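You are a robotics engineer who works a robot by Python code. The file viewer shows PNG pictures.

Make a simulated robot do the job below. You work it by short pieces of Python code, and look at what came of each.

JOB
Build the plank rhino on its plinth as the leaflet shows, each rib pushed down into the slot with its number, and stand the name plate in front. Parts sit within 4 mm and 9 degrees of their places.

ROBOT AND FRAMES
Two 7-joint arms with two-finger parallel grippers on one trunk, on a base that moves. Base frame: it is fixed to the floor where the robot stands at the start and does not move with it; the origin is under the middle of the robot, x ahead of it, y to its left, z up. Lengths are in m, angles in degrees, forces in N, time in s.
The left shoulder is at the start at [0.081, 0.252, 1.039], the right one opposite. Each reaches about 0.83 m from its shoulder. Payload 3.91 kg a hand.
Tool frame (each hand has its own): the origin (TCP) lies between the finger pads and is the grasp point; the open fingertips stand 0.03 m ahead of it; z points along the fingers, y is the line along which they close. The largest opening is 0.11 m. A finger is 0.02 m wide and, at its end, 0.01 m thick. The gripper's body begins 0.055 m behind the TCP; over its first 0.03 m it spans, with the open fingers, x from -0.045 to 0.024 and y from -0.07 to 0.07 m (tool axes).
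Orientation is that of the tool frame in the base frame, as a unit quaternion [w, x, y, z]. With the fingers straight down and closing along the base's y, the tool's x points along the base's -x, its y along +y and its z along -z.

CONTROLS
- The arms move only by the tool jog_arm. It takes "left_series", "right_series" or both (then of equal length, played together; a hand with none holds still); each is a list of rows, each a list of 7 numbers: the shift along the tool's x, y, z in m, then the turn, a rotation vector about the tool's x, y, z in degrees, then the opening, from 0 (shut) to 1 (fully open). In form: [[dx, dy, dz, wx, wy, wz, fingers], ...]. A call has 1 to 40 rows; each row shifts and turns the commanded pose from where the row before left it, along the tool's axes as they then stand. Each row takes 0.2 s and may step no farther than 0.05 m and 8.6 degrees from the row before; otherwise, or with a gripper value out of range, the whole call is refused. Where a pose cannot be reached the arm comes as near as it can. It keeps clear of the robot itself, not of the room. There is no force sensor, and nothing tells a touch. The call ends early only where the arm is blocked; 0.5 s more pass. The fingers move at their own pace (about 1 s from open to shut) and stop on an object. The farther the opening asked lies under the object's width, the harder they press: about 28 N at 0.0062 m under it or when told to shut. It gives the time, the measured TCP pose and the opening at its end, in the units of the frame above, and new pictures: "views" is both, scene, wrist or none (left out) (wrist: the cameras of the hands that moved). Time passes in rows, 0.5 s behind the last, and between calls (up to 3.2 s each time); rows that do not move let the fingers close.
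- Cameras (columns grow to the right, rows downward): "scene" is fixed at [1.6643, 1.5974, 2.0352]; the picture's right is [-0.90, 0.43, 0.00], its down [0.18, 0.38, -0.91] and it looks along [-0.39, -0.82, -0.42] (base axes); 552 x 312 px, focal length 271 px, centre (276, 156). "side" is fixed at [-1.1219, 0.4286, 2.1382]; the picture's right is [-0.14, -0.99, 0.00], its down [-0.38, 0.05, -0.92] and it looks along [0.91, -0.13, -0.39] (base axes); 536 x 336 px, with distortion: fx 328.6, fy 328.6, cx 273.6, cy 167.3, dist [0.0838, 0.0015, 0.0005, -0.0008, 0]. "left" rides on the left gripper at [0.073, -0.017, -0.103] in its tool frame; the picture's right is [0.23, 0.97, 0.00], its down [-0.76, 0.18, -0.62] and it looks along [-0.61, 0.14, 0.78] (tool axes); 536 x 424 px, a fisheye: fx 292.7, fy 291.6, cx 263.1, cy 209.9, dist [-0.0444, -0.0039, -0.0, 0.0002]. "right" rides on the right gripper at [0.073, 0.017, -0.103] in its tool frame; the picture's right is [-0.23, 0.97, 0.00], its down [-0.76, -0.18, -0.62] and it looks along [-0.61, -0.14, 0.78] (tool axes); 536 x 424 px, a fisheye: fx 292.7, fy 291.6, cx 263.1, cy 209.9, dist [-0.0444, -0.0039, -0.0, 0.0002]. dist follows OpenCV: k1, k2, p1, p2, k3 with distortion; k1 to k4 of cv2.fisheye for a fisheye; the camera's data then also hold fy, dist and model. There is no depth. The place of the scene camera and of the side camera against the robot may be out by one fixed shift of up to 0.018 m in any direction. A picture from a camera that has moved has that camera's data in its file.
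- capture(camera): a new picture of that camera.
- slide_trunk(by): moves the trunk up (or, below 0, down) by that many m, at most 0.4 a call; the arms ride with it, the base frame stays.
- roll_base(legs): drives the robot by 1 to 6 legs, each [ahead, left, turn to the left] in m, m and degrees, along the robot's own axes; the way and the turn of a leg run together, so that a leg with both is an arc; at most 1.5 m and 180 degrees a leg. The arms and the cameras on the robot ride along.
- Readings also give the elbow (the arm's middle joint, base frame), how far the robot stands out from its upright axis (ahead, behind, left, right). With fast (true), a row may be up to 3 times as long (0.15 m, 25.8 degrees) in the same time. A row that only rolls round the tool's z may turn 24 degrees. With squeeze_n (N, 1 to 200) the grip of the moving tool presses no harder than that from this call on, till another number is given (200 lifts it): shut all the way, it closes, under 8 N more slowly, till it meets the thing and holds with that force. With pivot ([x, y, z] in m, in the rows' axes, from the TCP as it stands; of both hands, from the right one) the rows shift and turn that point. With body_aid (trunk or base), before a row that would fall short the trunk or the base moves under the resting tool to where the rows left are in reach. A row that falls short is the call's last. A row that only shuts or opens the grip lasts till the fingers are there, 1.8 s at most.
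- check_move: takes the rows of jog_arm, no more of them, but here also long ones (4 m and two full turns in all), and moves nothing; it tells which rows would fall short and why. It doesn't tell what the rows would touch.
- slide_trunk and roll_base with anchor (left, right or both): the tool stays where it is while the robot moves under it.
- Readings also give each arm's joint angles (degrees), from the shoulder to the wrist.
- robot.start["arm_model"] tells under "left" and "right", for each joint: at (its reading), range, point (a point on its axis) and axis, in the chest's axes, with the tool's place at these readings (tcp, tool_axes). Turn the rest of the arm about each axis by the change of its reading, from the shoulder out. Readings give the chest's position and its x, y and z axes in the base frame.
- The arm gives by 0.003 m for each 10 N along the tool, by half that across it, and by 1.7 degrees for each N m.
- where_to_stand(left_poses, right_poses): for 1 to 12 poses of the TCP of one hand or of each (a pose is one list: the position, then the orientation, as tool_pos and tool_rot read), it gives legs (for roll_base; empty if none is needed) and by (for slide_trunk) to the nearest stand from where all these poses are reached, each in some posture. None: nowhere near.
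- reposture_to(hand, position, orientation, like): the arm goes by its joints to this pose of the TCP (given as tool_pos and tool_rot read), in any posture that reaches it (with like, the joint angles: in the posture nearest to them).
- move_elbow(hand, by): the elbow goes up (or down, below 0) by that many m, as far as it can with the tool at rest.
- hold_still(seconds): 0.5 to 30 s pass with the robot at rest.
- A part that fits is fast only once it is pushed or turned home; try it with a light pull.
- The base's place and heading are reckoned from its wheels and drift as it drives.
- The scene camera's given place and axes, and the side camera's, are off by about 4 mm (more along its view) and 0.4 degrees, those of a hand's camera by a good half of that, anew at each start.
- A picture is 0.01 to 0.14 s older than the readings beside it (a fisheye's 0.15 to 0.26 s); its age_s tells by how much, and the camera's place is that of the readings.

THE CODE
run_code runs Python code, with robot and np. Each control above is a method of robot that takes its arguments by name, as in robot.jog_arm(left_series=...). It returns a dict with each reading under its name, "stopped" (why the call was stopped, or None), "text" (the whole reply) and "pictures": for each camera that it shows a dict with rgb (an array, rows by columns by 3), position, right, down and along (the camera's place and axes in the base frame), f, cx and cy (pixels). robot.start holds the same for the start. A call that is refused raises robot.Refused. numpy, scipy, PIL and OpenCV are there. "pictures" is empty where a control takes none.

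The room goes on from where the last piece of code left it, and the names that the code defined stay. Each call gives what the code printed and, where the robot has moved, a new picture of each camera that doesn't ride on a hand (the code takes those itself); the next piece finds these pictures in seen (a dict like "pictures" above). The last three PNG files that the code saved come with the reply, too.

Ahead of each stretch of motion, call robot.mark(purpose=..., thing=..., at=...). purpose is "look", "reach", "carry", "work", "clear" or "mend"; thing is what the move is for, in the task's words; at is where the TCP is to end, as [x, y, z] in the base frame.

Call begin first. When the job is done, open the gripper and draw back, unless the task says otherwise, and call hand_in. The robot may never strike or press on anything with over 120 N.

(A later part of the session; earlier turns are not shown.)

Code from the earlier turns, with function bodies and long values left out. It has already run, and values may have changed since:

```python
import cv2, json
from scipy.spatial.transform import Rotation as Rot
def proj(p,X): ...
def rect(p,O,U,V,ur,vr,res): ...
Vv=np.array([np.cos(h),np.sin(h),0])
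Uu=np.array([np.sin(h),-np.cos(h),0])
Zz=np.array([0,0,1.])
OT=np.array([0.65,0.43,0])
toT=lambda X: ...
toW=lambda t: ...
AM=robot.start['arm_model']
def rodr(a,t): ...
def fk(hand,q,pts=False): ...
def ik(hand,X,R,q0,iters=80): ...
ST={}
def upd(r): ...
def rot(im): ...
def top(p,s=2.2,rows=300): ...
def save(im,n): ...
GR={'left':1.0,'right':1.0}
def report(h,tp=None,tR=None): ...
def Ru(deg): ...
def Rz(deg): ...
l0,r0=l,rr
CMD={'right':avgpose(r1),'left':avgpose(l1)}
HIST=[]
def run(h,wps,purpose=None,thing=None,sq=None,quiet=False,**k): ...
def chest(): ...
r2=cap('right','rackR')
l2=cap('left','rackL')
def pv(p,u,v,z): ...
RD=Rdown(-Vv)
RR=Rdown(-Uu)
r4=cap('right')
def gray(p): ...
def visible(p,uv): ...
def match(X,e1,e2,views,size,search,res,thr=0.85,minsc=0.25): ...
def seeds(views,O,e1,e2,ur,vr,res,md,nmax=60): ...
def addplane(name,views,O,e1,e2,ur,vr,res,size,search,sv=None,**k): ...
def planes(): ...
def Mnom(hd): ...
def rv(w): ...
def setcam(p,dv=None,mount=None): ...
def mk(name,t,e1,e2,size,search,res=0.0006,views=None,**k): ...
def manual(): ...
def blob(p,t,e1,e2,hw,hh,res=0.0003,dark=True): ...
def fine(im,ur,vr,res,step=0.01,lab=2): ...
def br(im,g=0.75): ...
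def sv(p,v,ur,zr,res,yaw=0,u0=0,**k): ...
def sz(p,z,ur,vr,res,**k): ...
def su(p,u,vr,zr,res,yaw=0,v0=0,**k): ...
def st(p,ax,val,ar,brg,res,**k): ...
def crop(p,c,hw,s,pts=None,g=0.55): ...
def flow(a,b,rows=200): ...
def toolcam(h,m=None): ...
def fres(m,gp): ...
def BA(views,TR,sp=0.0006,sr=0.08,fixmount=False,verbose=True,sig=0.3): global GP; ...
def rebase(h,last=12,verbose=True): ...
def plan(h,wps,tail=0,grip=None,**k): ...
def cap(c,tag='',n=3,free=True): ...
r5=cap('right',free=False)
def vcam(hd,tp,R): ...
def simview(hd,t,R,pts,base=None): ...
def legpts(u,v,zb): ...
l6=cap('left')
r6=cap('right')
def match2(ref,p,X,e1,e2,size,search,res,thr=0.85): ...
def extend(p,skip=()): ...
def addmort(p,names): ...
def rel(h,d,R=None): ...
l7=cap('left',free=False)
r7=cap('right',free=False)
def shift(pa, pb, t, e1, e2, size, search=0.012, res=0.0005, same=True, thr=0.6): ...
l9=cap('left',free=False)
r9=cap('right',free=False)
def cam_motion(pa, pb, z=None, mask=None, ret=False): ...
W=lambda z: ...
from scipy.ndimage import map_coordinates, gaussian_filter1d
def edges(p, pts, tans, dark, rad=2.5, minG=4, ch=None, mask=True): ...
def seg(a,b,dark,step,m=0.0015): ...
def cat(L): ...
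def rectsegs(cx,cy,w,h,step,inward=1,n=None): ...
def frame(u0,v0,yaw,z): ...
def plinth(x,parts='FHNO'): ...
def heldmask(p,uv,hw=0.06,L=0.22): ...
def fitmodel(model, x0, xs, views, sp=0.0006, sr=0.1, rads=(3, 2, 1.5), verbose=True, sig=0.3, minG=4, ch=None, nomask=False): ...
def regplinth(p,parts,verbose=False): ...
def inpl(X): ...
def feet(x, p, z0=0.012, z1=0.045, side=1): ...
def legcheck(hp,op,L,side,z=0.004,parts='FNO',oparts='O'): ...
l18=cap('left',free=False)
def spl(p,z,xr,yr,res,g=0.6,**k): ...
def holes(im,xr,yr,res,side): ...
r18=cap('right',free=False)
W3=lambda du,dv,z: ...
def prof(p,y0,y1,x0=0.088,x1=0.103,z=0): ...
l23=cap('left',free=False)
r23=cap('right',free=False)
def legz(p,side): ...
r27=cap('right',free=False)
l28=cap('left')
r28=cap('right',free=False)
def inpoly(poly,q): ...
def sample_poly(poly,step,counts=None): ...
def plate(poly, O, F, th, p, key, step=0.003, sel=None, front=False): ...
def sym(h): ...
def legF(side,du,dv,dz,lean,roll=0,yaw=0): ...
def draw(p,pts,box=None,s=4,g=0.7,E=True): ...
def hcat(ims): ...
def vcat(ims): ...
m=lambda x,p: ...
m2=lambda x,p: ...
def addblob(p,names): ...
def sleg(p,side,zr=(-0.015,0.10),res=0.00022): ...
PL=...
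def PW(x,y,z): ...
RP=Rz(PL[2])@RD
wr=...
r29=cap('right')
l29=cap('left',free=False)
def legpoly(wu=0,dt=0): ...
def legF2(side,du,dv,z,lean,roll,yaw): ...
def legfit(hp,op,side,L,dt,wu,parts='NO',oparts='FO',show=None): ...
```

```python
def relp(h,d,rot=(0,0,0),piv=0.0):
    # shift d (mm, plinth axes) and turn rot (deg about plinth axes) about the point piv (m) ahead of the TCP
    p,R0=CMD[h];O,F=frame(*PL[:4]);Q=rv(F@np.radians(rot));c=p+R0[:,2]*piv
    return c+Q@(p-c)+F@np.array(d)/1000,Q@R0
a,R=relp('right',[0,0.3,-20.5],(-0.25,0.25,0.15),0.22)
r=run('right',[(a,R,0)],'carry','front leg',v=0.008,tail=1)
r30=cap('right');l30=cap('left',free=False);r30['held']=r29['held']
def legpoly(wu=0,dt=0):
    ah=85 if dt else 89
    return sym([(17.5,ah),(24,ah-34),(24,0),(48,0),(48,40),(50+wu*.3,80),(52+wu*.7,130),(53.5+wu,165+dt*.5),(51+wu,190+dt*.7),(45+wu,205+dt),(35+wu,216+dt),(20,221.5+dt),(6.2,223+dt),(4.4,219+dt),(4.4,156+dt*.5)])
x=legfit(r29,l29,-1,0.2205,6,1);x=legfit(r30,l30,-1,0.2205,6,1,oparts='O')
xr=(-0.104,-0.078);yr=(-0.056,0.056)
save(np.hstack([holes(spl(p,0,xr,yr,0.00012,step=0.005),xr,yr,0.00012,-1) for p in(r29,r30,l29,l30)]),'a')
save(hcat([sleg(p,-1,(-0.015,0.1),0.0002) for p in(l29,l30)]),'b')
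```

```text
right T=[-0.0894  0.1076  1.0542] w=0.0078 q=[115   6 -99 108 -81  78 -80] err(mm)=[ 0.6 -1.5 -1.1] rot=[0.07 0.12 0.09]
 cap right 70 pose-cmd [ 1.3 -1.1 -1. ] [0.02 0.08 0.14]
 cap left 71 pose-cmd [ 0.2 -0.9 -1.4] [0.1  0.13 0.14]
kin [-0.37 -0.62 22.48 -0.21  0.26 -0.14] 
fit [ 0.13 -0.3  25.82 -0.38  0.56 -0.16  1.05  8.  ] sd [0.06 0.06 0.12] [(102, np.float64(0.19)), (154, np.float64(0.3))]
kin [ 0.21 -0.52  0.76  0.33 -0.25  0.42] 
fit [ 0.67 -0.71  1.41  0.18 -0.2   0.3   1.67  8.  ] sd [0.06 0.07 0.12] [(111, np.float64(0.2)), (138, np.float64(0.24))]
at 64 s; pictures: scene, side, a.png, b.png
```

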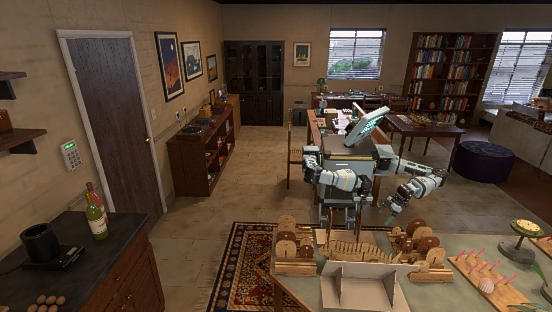

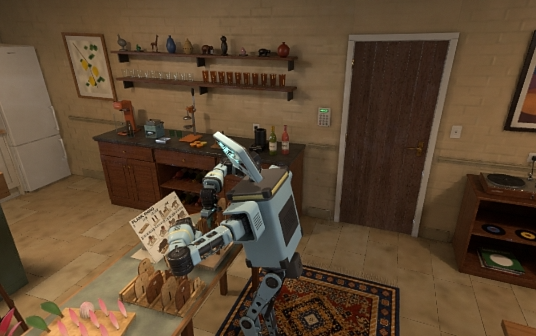

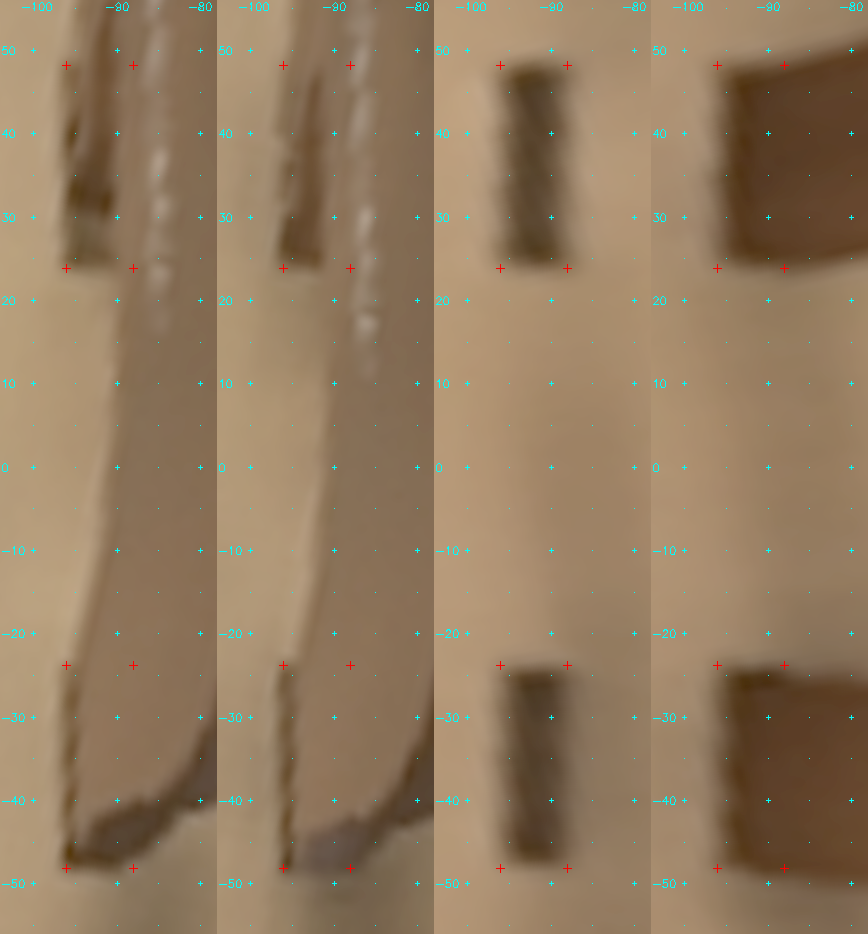

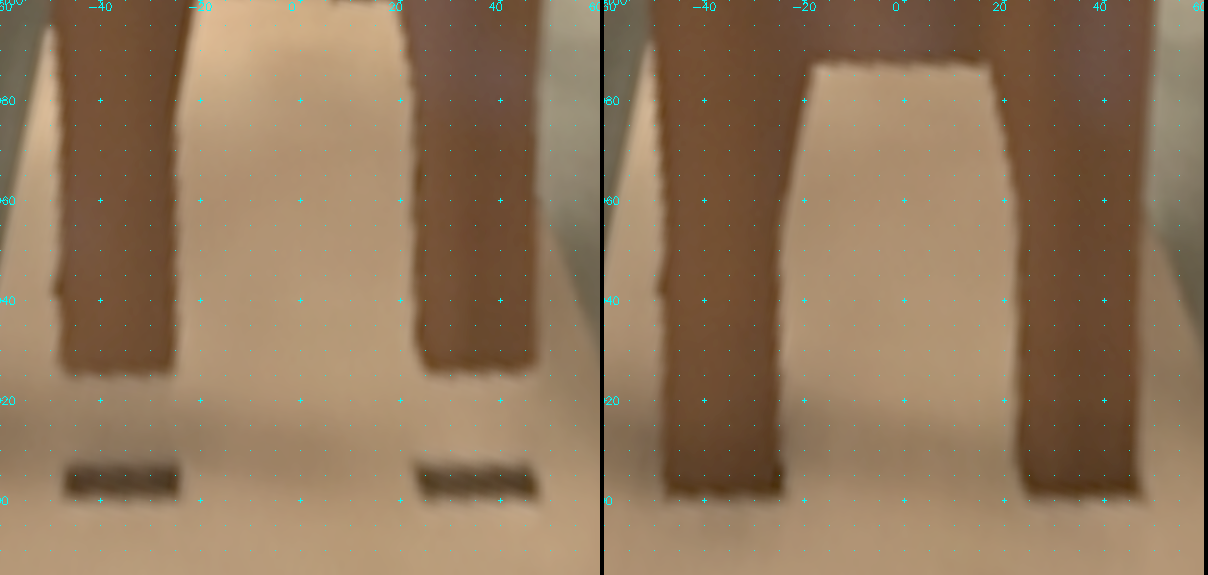

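```python
def profx(p,y0,y1,x0,x1,z=0):
    O,F=frame(*PL[:4]);xs=np.arange(x0,x1,0.00025);X=O+z*Zz+xs[None,:,None]*F[:,0]+np.linspace(y0,y1,25)[:,None,None]*F[:,1]
    uv=proj(p,X.reshape(-1,3));return xs,map_coordinates(gray(p),[uv[:,1],uv[:,0]],order=3).reshape(25,-1).mean(0)
for p in(r29,r30):
    xs,I=profx(p,-0.040,-0.028,-0.1005,-0.0915);print(I.round().astype(int))
xs,I=profx(r29,0.0255,0.0285,-0.1005,-0.0915);print(I.round().astype(int));print((xs*1e3).round(1))
xs,I=profx(l6,-0.040,-0.028,-0.1005,-0.0835);print(I.round().astype(int))
```

```text
[114 113 113 113 114 114 115 115 115 114 113 109 105  99  92  84  76  68  61  57  55  55  59  63  68  73  75  77  77  77  76  76  76  76  76  76  75]
[98 97 96 96 95 95 95 96 96 96 96 94 90 85 79 72 65 58 53 50 49 51 55 60 66 70 74 76 77 77 77 77 77 76 76 76 76]
[122 121 121 121 120 120 120 120 119 119 117 115 112 107 100  93  84  76  69  62  57  52  49  47  45  45  45  46  47  47  48  49  49  50  51  53  55]
[-100.5 -100.2 -100.   -99.8  -99.5  -99.2  -99.   -98.8  -98.5  -98.2  -98.   -97.8  -97.5  -97.2  -97.   -96.8  -96.5  -96.2  -96.   -95.8  -95.5
  -95.2  -95.   -94.8  -94.5  -94.2  -94.   -93.8  -93.5  -93.2  -93.   -92.8  -92.5  -92.2  -92.   -91.8  -91.5]
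[108 108 108 108 108 108 108 108 107 106 104 102  99  95  90  85  80  74  67  61  56  51  46  42  39  37  35  34  34  34  34  34  34  34  34  34  34
  34  34  34  34  35  36  38  41  44  48  53  59  65  71  78  84  89  95  99 102 105 107 109 109 110 110 110 110 110 109 109]
at 64 s; pictures: none, as the robot has not moved
```

```python
a,R=relp('right',[-0.8,0.7,-1.8],(0,0,-0.25),0.22)
r=run('right',[(a,R,0)],'carry','front leg',v=0.002,tail=1)
r31=cap('right');l31=cap('left',free=False);r31['held']=r29['held']
x=legfit(r31,l31,-1,0.2175,6,1,oparts='O')
xs,I=profx(r31,-0.040,-0.028,-0.1005,-0.0915);print(I.round().astype(int),(16.5*I[:8].mean()+20.5*I[-6:].mean()-I.sum())/(I[-6:].mean()-37)*0.25)
```

```text
right T=[-0.0888  0.1095  1.0555] w=0.0078 q=[ 115    6 -100  108  -80   78  -80] err(mm)=[ 2.  -0.3  2. ] rot=[-0.11 -0.17  0.34]
 cap right 72 pose-cmd [ 1.6 -0.3  1.2] [-0.15 -0.19  0.34]
 cap left 73 pose-cmd [ 0.3 -1.1 -1.6] [0.09 0.13 0.13]
kin [ 0.06 -0.5   3.49  0.12 -0.45  0.36] 
fit [ 0.56 -0.71  1.44 -0.03 -0.38  0.24  1.48  8.  ] sd [0.06 0.06 0.12] [(113, np.float64(0.21)), (143, np.float64(0.25))]
[100  99  98  97  97  97  97  97  98  97  96  94  91  86  80  74  68  62  57  55  54  57  61  66  71  75  78  79  79  79  79  79  79  79  78  78  78] 1.4107047
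at 65 s; pictures: scene, side
```

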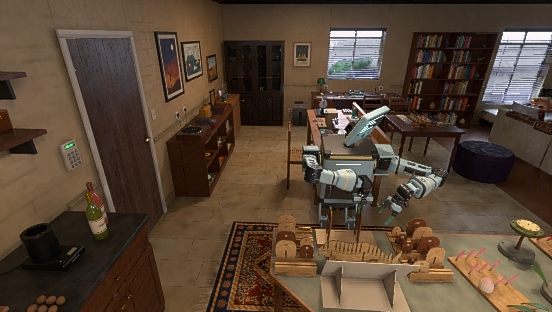

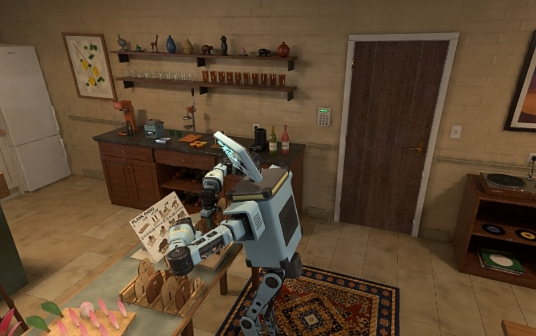

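```python
def legpoly(wu=0,dt=0):
    ah=83 if dt else 89
    return sym([(17.5,ah),(24,ah-34),(24,0),(48,0),(48,40),(50+wu*.3,80),(52+wu*.7,130),(53.5+wu,165+dt*.5),(51+wu,190+dt*.7),(45+wu,205+dt),(35+wu,216+dt),(20,221.5+dt),(6.2,223+dt),(4.4,219+dt),(4.4,156+dt*.5)])
def sliver(p):
    xs,I=profx(p,-0.040,-0.028,-0.1005,-0.0915);return round((16.5*I[:8].mean()+20.5*I[-6:].mean()-I.sum())/(I[-6:].mean()-37)*0.25,2)
a,R=relp('right',[-0.6,0.7,-1.5],(0,0,-0.1),0.22)
r=run('right',[(a,R,0)],'carry','front leg',v=0.002,tail=1)
r32=cap('right');l32=cap('left',free=False);r32['held']=r29['held']
x=legfit(r32,l32,-1,0.2175,6,1,oparts='O');print(sliver(r32),cam_motion(r31,r32))
```

```text
right T=[-0.0903  0.1093  1.0526] w=0.0078 q=[ 115    6 -100  107  -80   78  -80] err(mm)=[ 1.1 -1.2  0.6] rot=[-0.13 -0.43  0.18]
 cap right 74 pose-cmd [ 1.5 -0.9  1. ] [-0.15 -0.4   0.18]
 cap left 75 pose-cmd [ 0.3 -1.2 -1.4] [0.1  0.13 0.13]
kin [-0.1  -0.21  3.53 -0.08 -0.41  0.16] 
fit [ 0.48 -0.53  3.22 -0.26 -0.32  0.09  1.42  8.  ] sd [0.06 0.07 0.12] [(113, np.float64(0.21)), (140, np.float64(0.21))]
1.43 TCP move mm [-0.53  0.15 -0.35] rot [ 0.06 -0.13 -0.17] n=153 med=0.11
at 66 s; pictures: scene, side
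```

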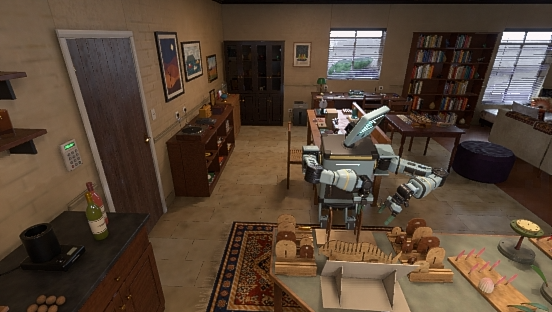

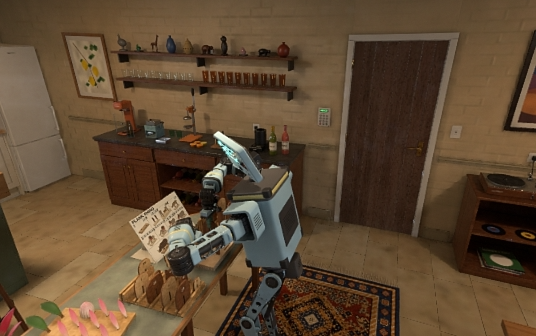

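```python
print('arch shift',shift(l29,l30,[-0.095,0.108,0.834+0.10],Vv,Zz,0.024,0.03),shift(l30,l32,[-0.095,0.108,0.834+0.08],Vv,Zz,0.024,0.01),'ref',shift(l29,l30,[-0.2065,0.179,0.834],Uu,Vv,0.012))
print(cam_motion(r29,r30),cam_motion(l29,l30))
for p in(l28,l29,l30,l31,l32,r29,r30,r31,r32): print(p['id'],toT(p['P']),toT(p['ap']),(p['dv']*([1e3]*3+[57.3]*3)).round(2))
save(hcat([sleg(p,-1,(-0.015,0.12),0.0003) for p in(l29,l30,l32)]),'b')
c=proj(l30,PW(-PL[4],0,0.004))
save(vcat([hcat([rot(br(cv2.resize(p['rgb'][int(c[1])-22:int(c[1])+26,int(c[0])-52:int(c[0])+52],None,fx=7,fy=7,interpolation=cv2.INTER_CUBIC),0.6)) for p in ps]) for ps in((l28,l29),(l30,l32))]),'a')
```

```text
arch shift [  0.7  -24.21   0.86] [ 0.75 -0.56  1.  ] ref [-0.31 -0.12  1.  ]
TCP move mm [  2.23   1.9  -21.63] rot [-0.45  0.46  0.58] n=146 med=0.51 TCP move mm [ 0.19 -0.36  0.08] rot [0.08 0.   0.  ] n=89 med=0.08
66 [-0.2438  0.1093  1.0187] [-0.2446  0.109   1.0185] [ 0.84 -0.08  0.15  0.05  0.12  0.2 ]
69 [-0.2454  0.1095  1.0179] [-0.2444  0.109   1.0186] [-0.66  0.89 -0.76  0.09  0.05  0.01]
71 [-0.2453  0.1095  1.0181] [-0.2445  0.109   1.0184] [-0.49  0.83 -0.34  0.09  0.03  0.01]
73 [-0.2455  0.1096  1.0185] [-0.2444  0.1088  1.0182] [-0.63  1.24  0.3   0.1  -0.03  0.01]
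75 [-0.2452  0.109   1.018 ] [-0.2443  0.1087  1.0184] [-0.6   0.61 -0.44  0.13  0.07  0.04]
68 [-0.0922  0.1062  1.0762] [-0.0906  0.1051  1.0735] [-0.9   1.74  2.73  0.02 -0.    0.09]
70 [-0.0895  0.1083  1.0545] [-0.0887  0.108   1.0543] [-0.62  0.64  0.23 -0.02  0.01  0.13]
72 [-0.0905  0.1091  1.0542] [-0.0892  0.1095  1.0547] [-1.32  0.19 -0.41 -0.01  0.09  0.13]
74 [-0.0914  0.1092  1.0543] [-0.0899  0.1096  1.053 ] [-1.52  0.33  1.28  0.02  0.07  0.18]
at 66 s; pictures: b.png, a.png
```

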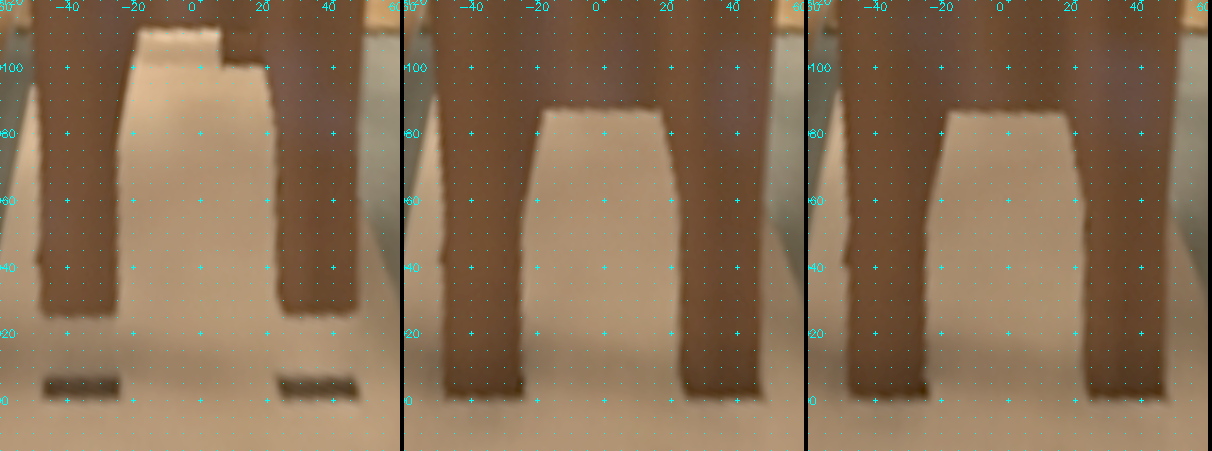

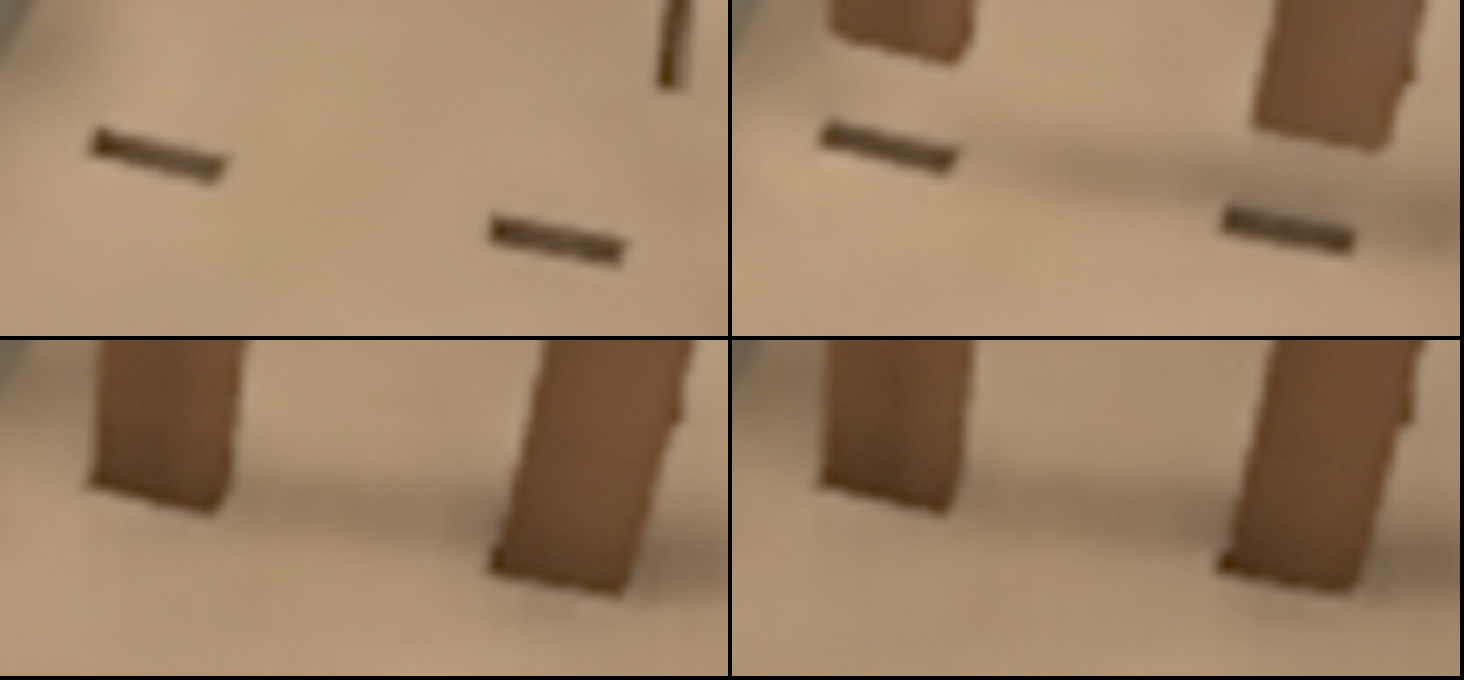

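```python
print(toT(CMD['right'][0]))
a,R=relp('right',[-1.2,0.5,0.8]);b,_=relp('right',[-1.2,0.5,2.2])
r=run('right',[(a,R,0,0),(b,R,0)],'carry','front leg',v=0.0007,ease=False,tail=1)
r33=cap('right',free=False);l33=cap('left',free=False);r33['held']=r29['held']
x=legfit(r33,l33,-1,0.221,6,1,oparts='O');print(sliver(r33),cam_motion(r32,r33))
```

```text
[-0.0914  0.1105  1.052 ]
right T=[-0.0918  0.112   1.0522] w=0.0078 q=[ 115    5 -100  107  -80   78  -80] err(mm)=[ 0.9  1.  -2. ] rot=[-0.19 -0.53  0.08]
 cap right 76 pose-cmd [ 0.3  0.3 -2.5] [-0.19 -0.45  0.08]
 cap left 77 pose-cmd [ 0.4 -0.9 -0.9] [0.18 0.15 0.15]
kin [-0.97  1.48 -2.02 -0.27 -0.39 -0.05] 
fit [-0.23  0.5   1.06 -0.54 -0.26 -0.15  1.08  8.  ] sd [0.07 0.07 0.12] [(108, np.float64(0.23)), (130, np.float64(0.2))]
0.51 TCP move mm [-1.87  1.39 -1.95] rot [ 0.1  -0.23 -0.21] n=154 med=0.15
at 67 s; pictures: scene, side
```

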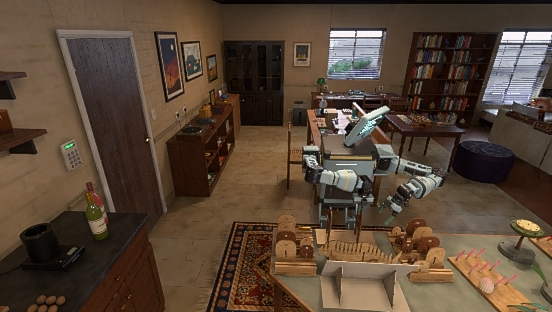

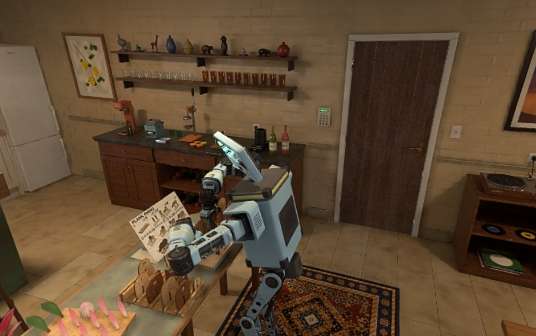

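```python
a,R=relp('right',[1.8,-1.1,-4],(0.2,0,0),0.22);b,_=relp('right',[2.0,-1.3,-25],(0.2,0,0),0.22)
r=run('right',[(a,R,0,0),(b,R,0)],'work','front leg',v=0.006,tail=1)
r34=cap('right',free=False);l34=cap('left',free=False);r34['held']=r29['held']
x=legfit(r34,l34,-1,0.221,6,1,oparts='O')
def standfit(views,side,dt,wu,lean0=-2,front=(),show=None):
    key={};m=lambda x,p:plate(legpoly(wu,dt),*legF2(side,x[0],x[1],-0.018+x[2],x[3],x[4],0),0.008,p,key,sel=lambda q:q[:,1]>0.024,front=any(p is f for f in front))
    x,sd=fitmodel(m,[-lean0*0.00016,0,0,lean0,0],[3e-4,5e-4,5e-4,2,0.5],views,sp=0,rads=(5,3,2),verbose=False)
    print('stand',side,(x*[1e3,1e3,1e3,1,1]).round(2),[(len(p['E'][1]),np.median(np.abs(p['E'][1])).round(2)) for p in views])
    if show: save(hcat([draw(p,m(x,p)[0],s=4) for p in views]),show)
    return x
for p in(r30,r34): standfit([p],1,0,0,front=[p],show='a')
```

```text
right T=[-0.0908  0.1076  1.0362] w=0.0078 q=[ 114    5 -102  108  -83   77  -78] err(mm)=[-0.2 -1.3  7. ] rot=[ 0.26 -0.11 -0.08]
 cap right 78 pose-cmd [ 0.2 -1.   6.7] [ 0.23 -0.14 -0.07]
 cap left 79 pose-cmd [ 0.6 -2.5 -1.6] [0.15 0.1  0.17]
kin [ -0.52   1.01 -18.01   0.1    0.2   -0.15] 
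fit [  0.25   0.36 -14.33  -0.19   0.45  -0.33   0.98   8.  ] sd [0.08 0.09 0.12] [(97, np.float64(0.27)), (112, np.float64(0.22))]
stand 1 [ 0.76 -0.67  1.66 -1.99 -0.05] [(203, np.float64(0.32))]
stand 1 [ 0.71 -0.68  2.08 -2.26 -0.04] [(192, np.float64(0.35))]
at 69 s; pictures: scene, side, a.png
```

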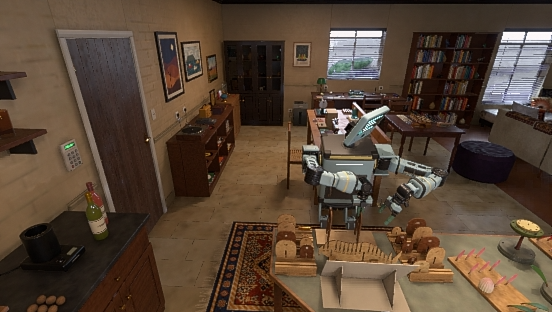

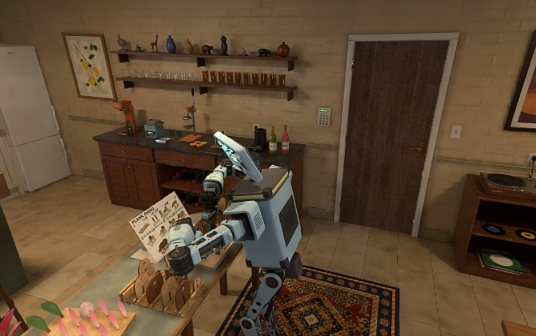

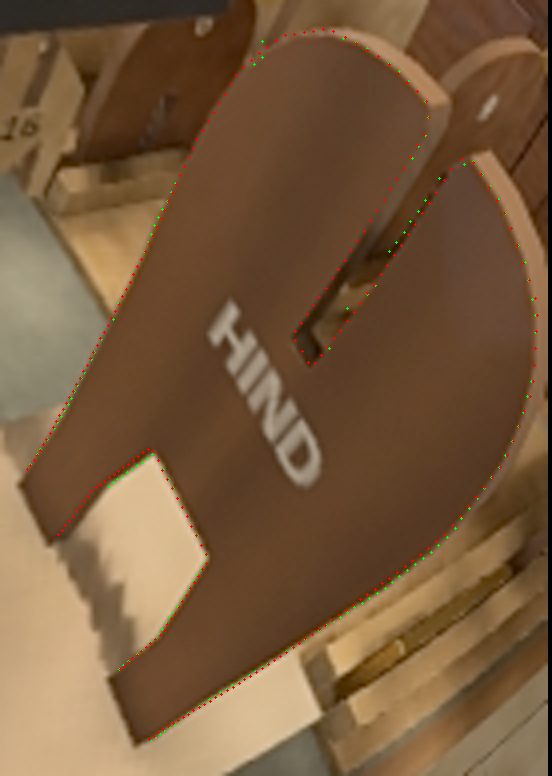

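```python
S=cap('scene',n=6);D=cap('side',n=6)
def handview(p,hp,ax,val,ar=(-0.14,0.14),brg=(-0.30,0.05),res=0.0008):
    R=hp['R'];P0=hp['P']
    e=R[:,0] if ax=='y' else R[:,1];n=R[:,1] if ax=='y' else R[:,0]
    return fine(br(rect(p,P0+val*n,e,-R[:,2],ar,(-brg[1],-brg[0]),res),0.7),ar,(-brg[1],-brg[0]),res,step=0.02,lab=2)
for nm,p in(('S',S),('D',D)):
    for h in(l34,r34): print(nm,h['cam'],(h['R'].T@(p['position']-h['P'])).round(2))
save(hcat([handview(S,l34,'y',0),handview(S,r34,'x',0),handview(D,l34,'y',0),handview(D,l34,'x',0)]),'a')
save(hcat([handview(r7,l7,'y',-0.07,(-0.06,0.12),(-0.15,0.04),0.0003),handview(r34,l34,'y',-0.07,(-0.06,0.12),(-0.15,0.04),0.0003)]),'b')
save(rot(cv2.resize(r7['rgb'][:220,380:],None,fx=4,fy=4,interpolation=cv2.INTER_CUBIC)),'c')
```

```text
S left [-0.98  1.41 -0.62]
S right [-1.41 -0.4  -0.99]
D left [ 0.63 -0.95 -1.61]
D right [ 0.98  1.45 -1.1 ]
at 69 s; pictures: a.png, b.png, c.png
```

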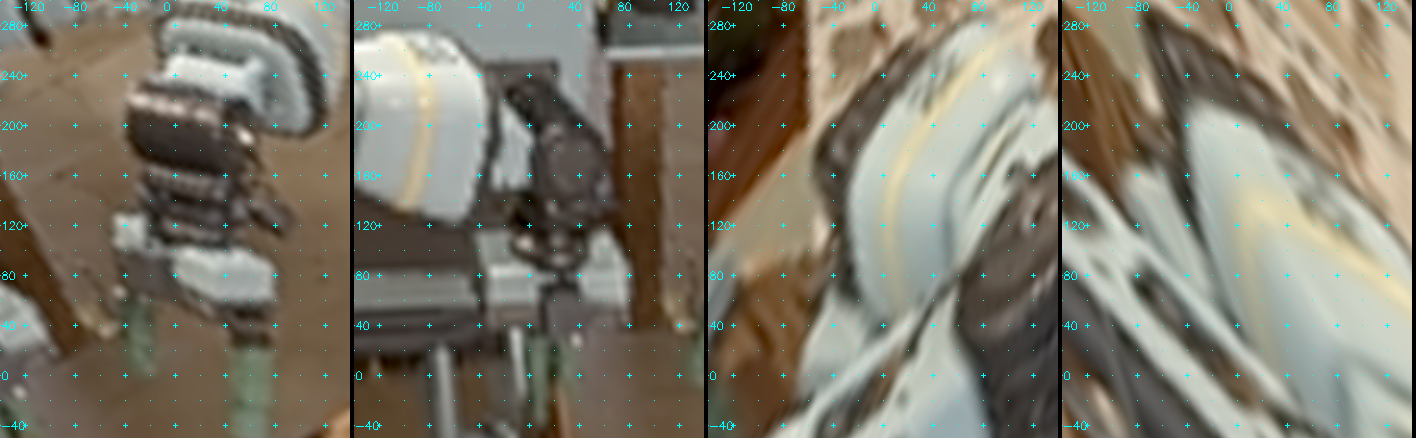

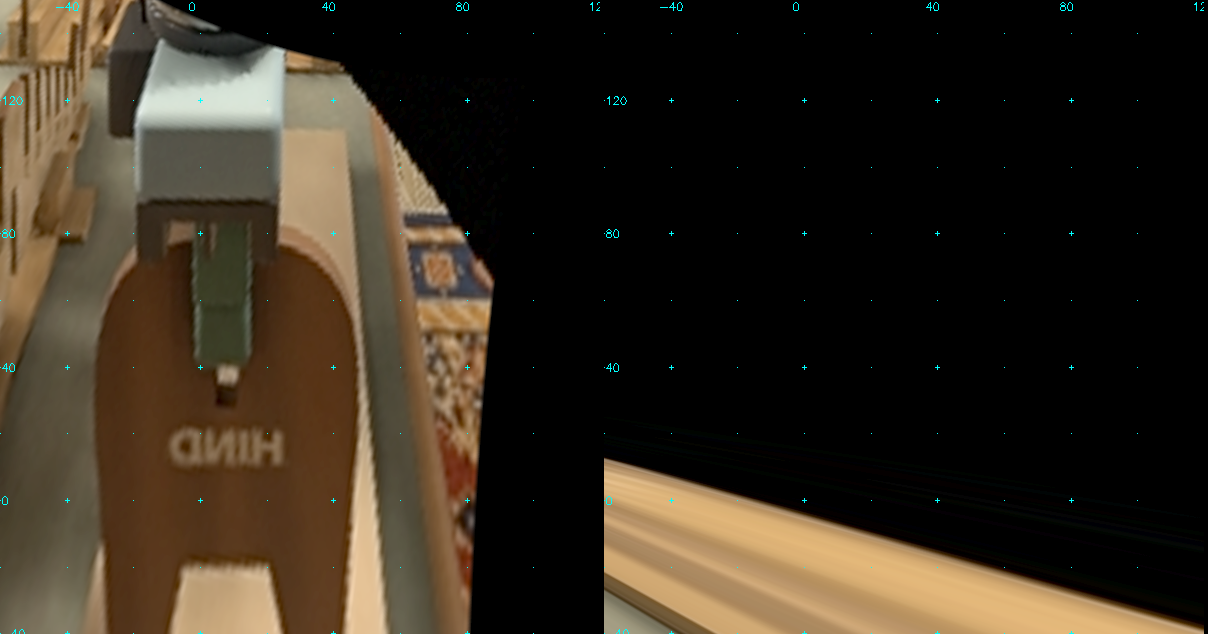

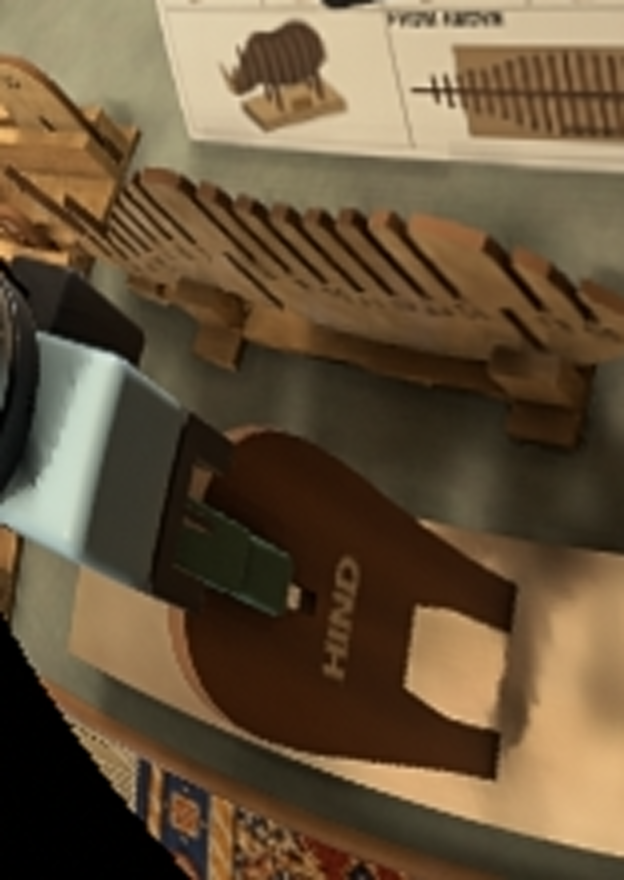

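```python
def iks(h,X,R,n=60,seed=0):
    C,CR=chest();rng=np.random.default_rng(seed);lim=np.array(AM[h]['range']);out=[]
    Xc,Rc_=CR.T@(X-C),CR.T@R
    for i in range(n):
        q=np.array(ST[h+'_joint angles'])+rng.normal(size=7)*35;q=np.clip(q,lim[:,0],lim[:,1])
        q,e,mg=ik(h,Xc,Rc_,q,iters=15);q,e,mg=ik(h,Xc,Rc_,q,iters=15)
        if e<1e-3: J=C+fk(h,q,True)[2]@CR.T;out.append((q,mg,J))
    return out
X=PW(0.018,-0.053,0.040);R=Rz(PL[2])@RR
o=iks('right',X,R,80);o.sort(key=lambda a:a[2][3][2])
for q,mg,J in o[::3]:
    d=J[4]-J[5];d/=np.linalg.norm(d)
    P_=np.array([PW(0.083,y,z) for y,z in((-0.053,0.15),(-0.051,0.172),(-0.045,0.187),(-0.035,0.198),(-0.02,0.204),(0,0.205),(0.02,0.204))])-J[5]
    al=P_@d;pe=np.linalg.norm(P_-al[:,None]*d,axis=1);cl=np.hypot(np.maximum(0.035-al,0),np.maximum(pe-0.06,0)).min()
    print(q.round(),round(mg),toT(J[3]).round(2),toT(OT+d).round(2),round(cl,3))
save(vcat([hcat([sz(p,z,(0.18,0.33),(0.01,0.07),0.00025,step=0.005,lab=4) for p in(l6,r6)]) for z in(0.848,)]+[hcat([sv(r4,0.0375,(0.18,0.33),(0.80,0.87),0.00025,step=0.005,lab=4),sv(r5,0.0375,(0.18,0.33),(0.80,0.87),0.00025,step=0.005,lab=4)])]),'a')
```

```text
[  48.   22.  -70.  123. -137.  109.   -7.] 6 [ 0.31 -0.01  0.98] [ 0.94 -0.12 -0.33] 0.0
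[  49.   23.  -71.  123. -136.  109.   -6.] 6 [ 0.31 -0.    0.99] [ 0.94 -0.11 -0.32] 0.0
[  56.   25.  -78.  123. -131.  104.   -1.] 11 [0.32 0.02 1.01] [ 0.97 -0.03 -0.23] 0.0
[  59.   25.  -81.  123. -129.  101.    1.] 14 [0.32 0.03 1.02] [ 0.98  0.01 -0.2 ] 0.0
[  66.   26.  -87.  123. -126.   96.    5.] 19 [0.33 0.05 1.05] [ 0.99  0.08 -0.11] 0.0
[  68.   26.  -90.  123. -125.   94.    6.] 21 [0.33 0.06 1.06] [ 0.99  0.1  -0.08] 0.0
[  79.   25. -100.  123. -120.   86.   12.] 21 [0.32 0.09 1.1 ] [0.98 0.19 0.08] 0.0
[  82.   24. -104.  123. -118.   82.   14.] 21 [0.32 0.1  1.12] [0.97 0.22 0.13] 0.0
[  85.   23. -107.  123. -117.   80.   15.] 21 [0.32 0.1  1.13] [0.95 0.24 0.18] 0.0
[  90.   22. -112.  123. -115.   75.   17.] 21 [0.31 0.11 1.15] [0.93 0.28 0.26] 0.0
[  93.   21. -114.  123. -114.   73.   18.] 21 [0.3  0.12 1.17] [0.91 0.29 0.3 ] 0.0
[  97.   19. -118.  123. -113.   68.   20.] 21 [0.29 0.12 1.19] [0.87 0.31 0.37] 0.0
[  98.   18. -120.  123. -112.   67.   21.] 21 [0.29 0.12 1.19] [0.86 0.32 0.39] 0.0
[ 100.   17. -121.  123. -112.   65.   22.] 21 [0.28 0.13 1.2 ] [0.85 0.33 0.42] 0.0
[ 106.   13. -127.  123. -110.   58.   25.] 20 [0.26 0.13 1.23] [0.77 0.35 0.53] 0.001
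[ 111.    9. -132.  123. -108.   52.   28.] 15 [0.24 0.13 1.26] [0.7  0.36 0.62] 0.006
[ 115.    6. -136.  123. -107.   46.   30.] 11 [0.22 0.13 1.28] [0.63 0.35 0.69] 0.009
[ 118.    1. -140.  123. -106.   41.   32.] 7 [0.2  0.13 1.3 ] [0.56 0.34 0.76] 0.014
[ 125.   -8. -147.  123. -105.   28.   38.] 0 [0.15 0.12 1.34] [0.37 0.29 0.88] 0.029
at 69 s; pictures: a.png
```

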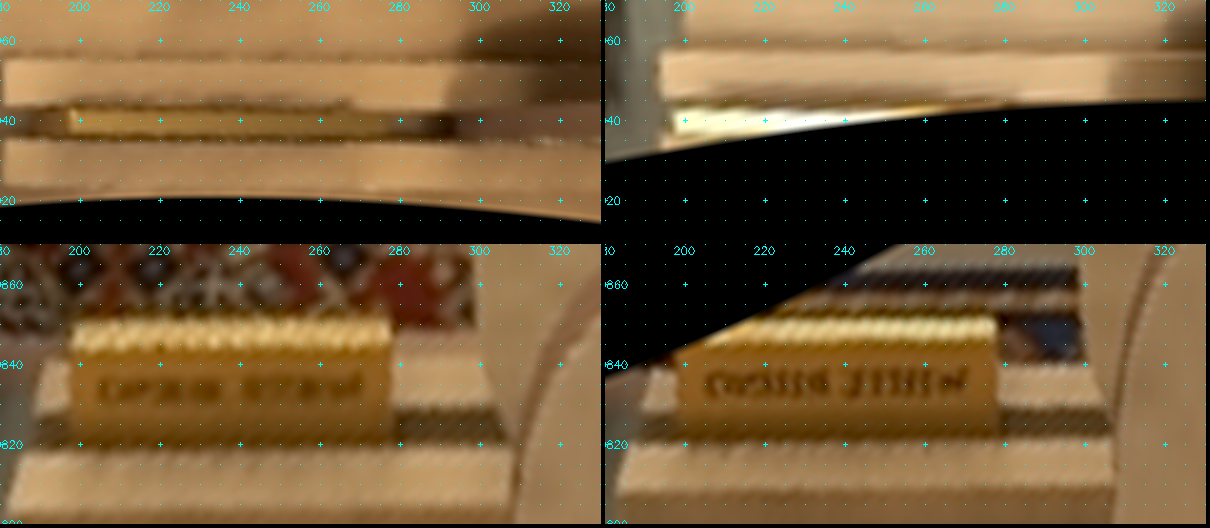

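```python
def wdist(q4):
    q=np.array(AM['right']['at']);q[3]=q4;J=fk('right',q,True)[2];return np.linalg.norm(J[5]-J[1])
print([round(wdist(a),3) for a in(144,140,135,10)])
C,CR=chest();print(toT(C+CR@np.array([0.02,-0.252,0])))
def ikC(h,X,R,q0,dz=0):
    C,CR=chest();C=C+dz*Zz-dz*0.33*Vv;CR=Ru(dz*107)@CR
    q,e,mg=ik(h,CR.T@(X-C),CR.T@R,q0);J=C+fk(h,q,True)[2]@CR.T;return q.round(),round(e,4),round(mg),toT(J[3]).round(2),toT(J[5]).round(3)
for dz in(0,0.024):
  for a in(20,25,30):
    R=Ru(a)@RD;G=toW([0.238,0.0395,0.842])-R[:,2]*0.022
    print(dz,a,ikC('right',G,R,[60,60,-70,140,-110,80,-90],dz),ikC('right',G+0.025*Zz,R,[60,60,-70,140,-110,80,-90],dz)[:3])
    G=PW(-0.003,-0.053,0.018)-R[:,2]*0.022
    print('     plinth',ikC('right',G,R,[90,20,-90,130,-120,70,-60],dz),ikC('right',G+0.05*Zz,R,[90,20,-90,130,-120,70,-60],dz)[:3])
```

```text
[np.float64(0.256), np.float64(0.276), np.float64(0.301), np.float64(0.643)]
[ 0.2092 -0.1969  1.2366]
0 20 (array([  40.,   72.,  -76.,  144., -159.,   74., -101.]), np.float64(0.0), 0, array([ 0.52, -0.13,  1.13]), array([ 0.238, -0.033,  1.041])) (array([  45.,   75.,  -77.,  144., -155.,   76., -100.]), np.float64(0.0281), 0)
     plinth (array([  91.,   12., -120.,  128., -137.,   85.,  -53.]), np.float64(0.0), 16, array([0.25, 0.12, 1.15]), array([-0.003, -0.019,  1.05 ])) (array([ 100.,   11., -117.,  134., -128.,   85.,  -50.]), np.float64(0.0), 10)
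0 25 (array([  31.,   73.,  -71.,  144., -164.,   73.,  -99.]), np.float64(0.0186), 0, array([ 0.52, -0.15,  1.12]), array([ 0.24 , -0.048,  1.031])) (array([  38.,   75.,  -75.,  144., -164.,   75.,  -98.]), np.float64(0.0383), 0)
     plinth (array([  92.,    8., -124.,  129., -141.,   88.,  -47.]), np.float64(0.0), 15, array([0.23, 0.13, 1.16]), array([-0.003, -0.036,  1.043])) (array([ 101.,    7., -121.,  135., -132.,   87.,  -44.]), np.float64(0.0), 9)
0 30 (array([  21.,   72.,  -64.,  144., -164.,   73.,  -99.]), np.float64(0.0614), 0, array([ 0.52, -0.17,  1.11]), array([ 0.241, -0.063,  1.021])) (array([  30.,   75.,  -71.,  144., -164.,   74.,  -96.]), np.float64(0.0631), 0)
     plinth (array([  94.,    4., -128.,  130., -144.,   90.,  -40.]), np.float64(0.0), 14, array([0.21, 0.13, 1.17]), array([-0.003, -0.052,  1.035])) (array([ 103.,    3., -125.,  136., -136.,   90.,  -38.]), np.float64(0.0), 8)
0.024 20 (array([  36.,   70.,  -76.,  139., -161.,   71., -101.]), np.float64(0.0), 3, array([ 0.51, -0.14,  1.14]), array([ 0.238, -0.033,  1.041])) (array([  40.,   72.,  -77.,  143., -157.,   73., -101.]), np.float64(0.0), 1)
     plinth (array([  84.,   13., -120.,  124., -141.,   84.,  -56.]), np.float64(0.0), 20, array([0.26, 0.11, 1.15]), array([-0.003, -0.019,  1.05 ])) (array([  93.,   12., -118.,  130., -133.,   85.,  -53.]), np.float64(0.0), 14)
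0.024 25 (array([  26.,   70.,  -70.,  140., -164.,   71., -101.]), np.float64(0.0255), 0, array([ 0.51, -0.16,  1.13]), array([ 0.238, -0.05 ,  1.035])) (array([  31.,   72.,  -72.,  144., -164.,   73., -100.]), np.float64(0.0112), 0)
     plinth (array([  86.,   10., -124.,  125., -145.,   87.,  -50.]), np.float64(0.0), 19, array([0.24, 0.11, 1.16]), array([-0.003, -0.036,  1.043])) (array([  94.,    9., -122.,  131., -137.,   87.,  -47.]), np.float64(0.0), 13)
0.024 30 (array([  13.,   68.,  -59.,  141., -164.,   70., -102.]), np.float64(0.0657), 0, array([ 0.51, -0.18,  1.12]), array([ 0.237, -0.068,  1.031])) (array([  20.,   72.,  -64.,  144., -164.,   72.,  -99.]), np.float64(0.0534), 0)
     plinth (array([  87.,    6., -129.,  126., -148.,   89.,  -44.]), np.float64(0.0), 16, array([0.22, 0.12, 1.17]), array([-0.003, -0.052,  1.035])) (array([  96.,    5., -126.,  132., -140.,   90.,  -41.]), np.float64(0.0), 12)
at 69 s; pictures: none, as the robot has not moved
```

```python
a,R=relp('right',[0,0,5.5]);CM=CMD['right'];CMD['right']=(a,R);b,R2=relp('right',[0,0,0],(0,-2.1,0),0.221);CMD['right']=CM
r=run('right',[(a,R,0,0),(b,R2,0)],'clear','front leg',v=0.005,grip=0.16,quiet=True)
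r=run('right',[(b+0.085*Zz,RP,0.5)],'clear','front leg',tail=2)
r35=cap('right');l35=cap('left',free=False);regplinth(r35,'NO',True);regplinth(l35,'O',True)
standfit([l35,r35],-1,6,1,show='a');standfit([r35],1,0,0,front=[r35]);save(top(r35),'b')
```

```text
right T=[-0.0986  0.1083  1.1186] w=0.0548 q=[121   5 -94 105 -73  84 -81] err(mm)=[ 0.1 -0.7 -1. ] rot=[ 0.04 -0.16 -0.02]
 cap right 82 pose-cmd [-0.  -0.1 -0.2] [ 0.07 -0.11 -0.01]
 cap left 83 pose-cmd [-0.6 -1.3 -1.4] [0.1  0.06 0.17]
  view 82 right 148 / 174 med 0.08 [-1.06  0.02  0.16 -0.01  0.07  0.1 ]
  view 83 left 85 / 140 med 0.09 [-0.14  0.71 -0.22  0.12  0.02  0.  ]
stand -1 [ 2.28  0.15  4.43 -2.55  0.37] [(141, np.float64(0.26)), (120, np.float64(0.85))]
stand 1 [ 0.78 -0.66  1.08 -1.93 -0.02] [(210, np.float64(0.25))]
at 72 s; pictures: scene, side, a.png, b.png
```

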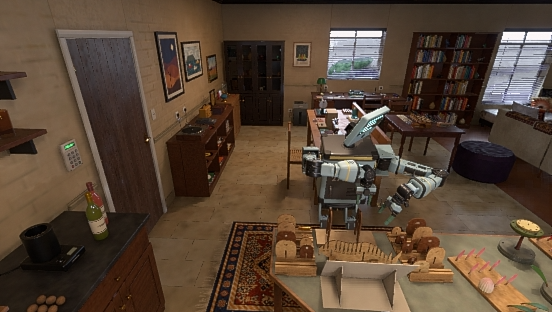

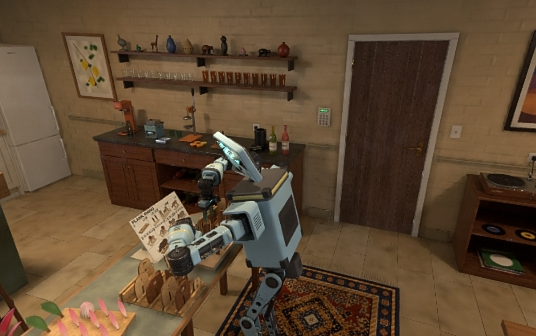

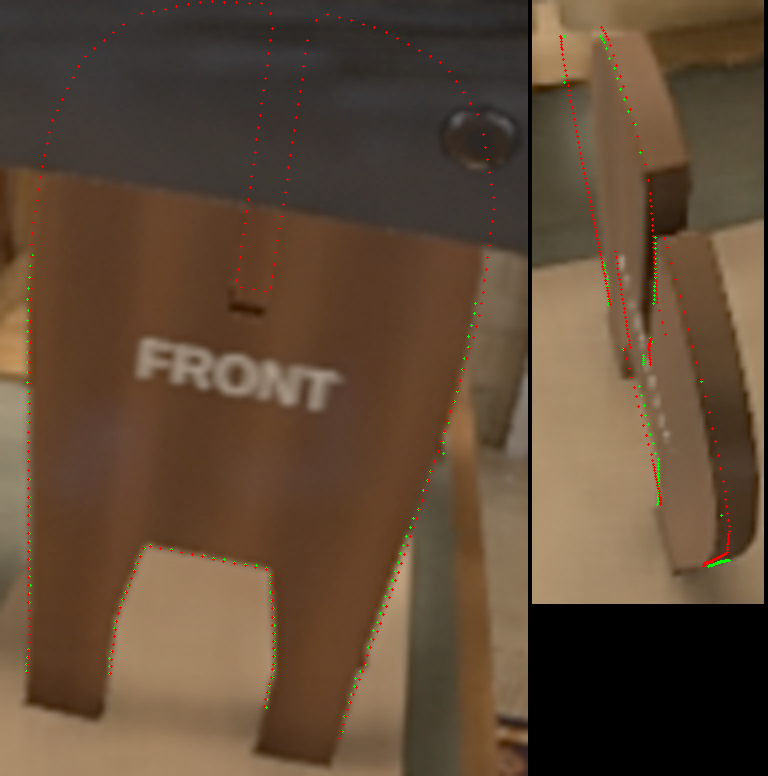

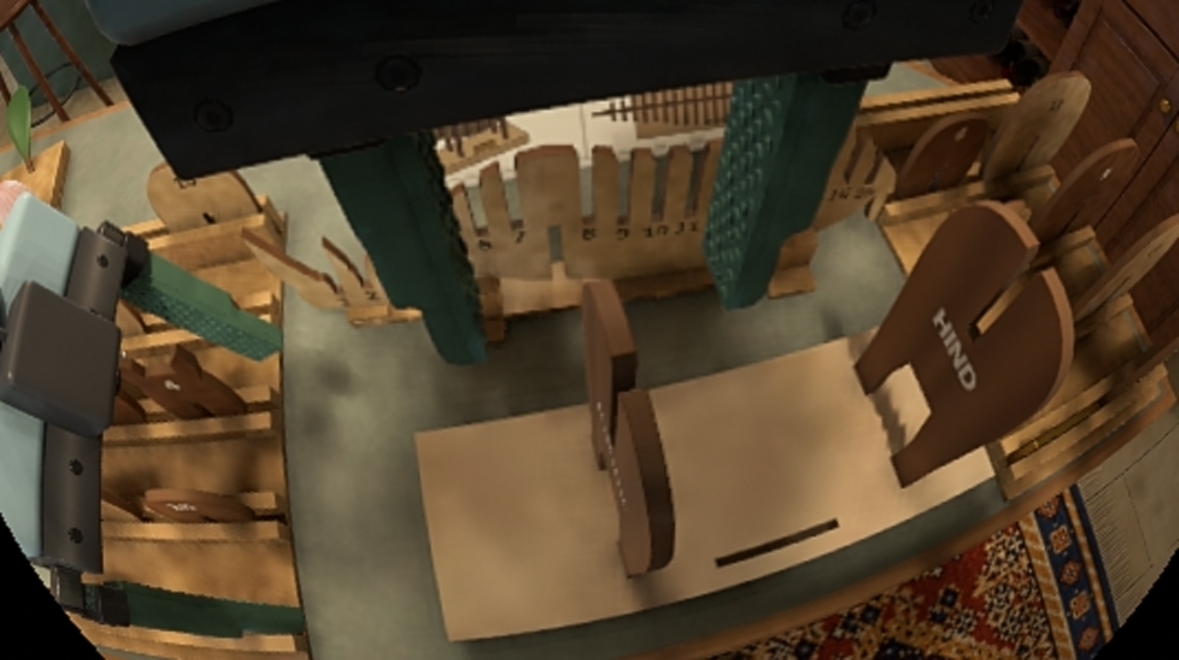

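```python
save(hcat([spl(r35,0.210,(-0.115,-0.07),(-0.04,0.04),0.00015,step=0.005),spl(r35,0.205,(0.06,0.11),(-0.04,0.04),0.00015,step=0.005)]),'a')
```

```text
at 72 s; pictures: a.png
```

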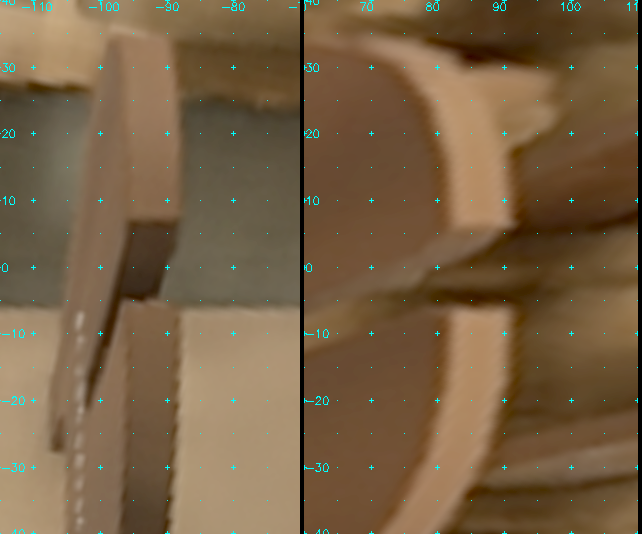

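```python
for h,c,m,q in HIST[-4:]:
    print(h,(toT(c[0])*1e3).round(1),((toT(m[0])-toT(c[0]))*1e3).round(1),np.degrees(np.array([Uu,Vv,Zz])@Rot.from_matrix(m[1]@c[1].T).as_rotvec()).round(2),q)
```

```text
right [ -92.6  111.  1054.2] [ 0.9  1.  -2. ] [-0.19 -0.53  0.08] [115.2, 5.3, -100.2, 106.8, -80.5, 78.1, -79.9]
right [ -90.6  108.9 1029.2] [-0.2 -1.3  7. ] [ 0.26 -0.11 -0.08] [113.8, 5.2, -101.7, 107.9, -83.2, 76.6, -78.5]
right [ -98.7  109.  1034.6] [ 1.3 -0.9 -1.4] [ 0.36 -0.33  0.19] [113.9, 2.6, -102.1, 105.4, -82.3, 78.3, -78.7]
right [ -98.7  109.  1119.6] [ 0.1 -0.7 -1. ] [ 0.04 -0.16 -0.02] [121.2, 5.1, -93.8, 105.0, -73.4, 83.5, -81.1]
at 72 s; pictures: none, as the robot has not moved
```

```python
g=lambda mm:mm/110
H0=PW(PL[4]+0.0005,0,0.222)
r=run('right',[(H0+0.05*Zz-0.004*Uu,RP,g(45),0.03),(H0,RP,g(34))],'mend','hind leg',quiet=True)
rows=[[0,0,0,0,0,0,g(w)] for w in(24,19,15,12,10,10,10)]
r=upd(robot.jog_arm(right_series=rows));GR['right']=g(10);report('right',*CMD['right'])
r=run('right',[(H0+0.004*Zz,RP,g(22),0),(H0+0.055*Zz,RP,g(45))],'clear','hind leg',tail=2,v=0.02)
r36=cap('right');l36=cap('left',free=False);r36['held']=(-0.056,0.056,0.05,0.26);regplinth(r36,'NO',True)
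save(hcat([spl(r36,0.205,(0.07,0.115),(-0.04,0.04),0.00015,step=0.005),spl(r36,0.210,(-0.115,-0.07),(-0.04,0.04),0.00015,step=0.005)]),'a');save(top(r36),'b')
```

```text
right T=[0.0946 0.1044 1.0514] w=0.0104 q=[ 115   40 -102  131  -86   81  -89] err(mm)=[ 1.  -1.5 -3.9] rot=[ 0.06  0.1  -0.02]
right T=[0.0946 0.104  1.1097] w=0.0452 q=[122  40 -97 130 -76  85 -91] err(mm)=[ 1.  -1.9 -0.6] rot=[ 0.24 -0.28 -0.02]
 cap right 84 pose-cmd [ 1.3 -1.2 -0.9] [ 0.19 -0.22  0.01]
 cap left 85 pose-cmd [-0.5 -1.4 -1.5] [0.09 0.06 0.17]
  view 84 right 143 / 174 med 0.09 [ 0.07  0.47  0.22  0.04 -0.01  0.07]
at 78 s; pictures: scene, side, a.png, b.png
```

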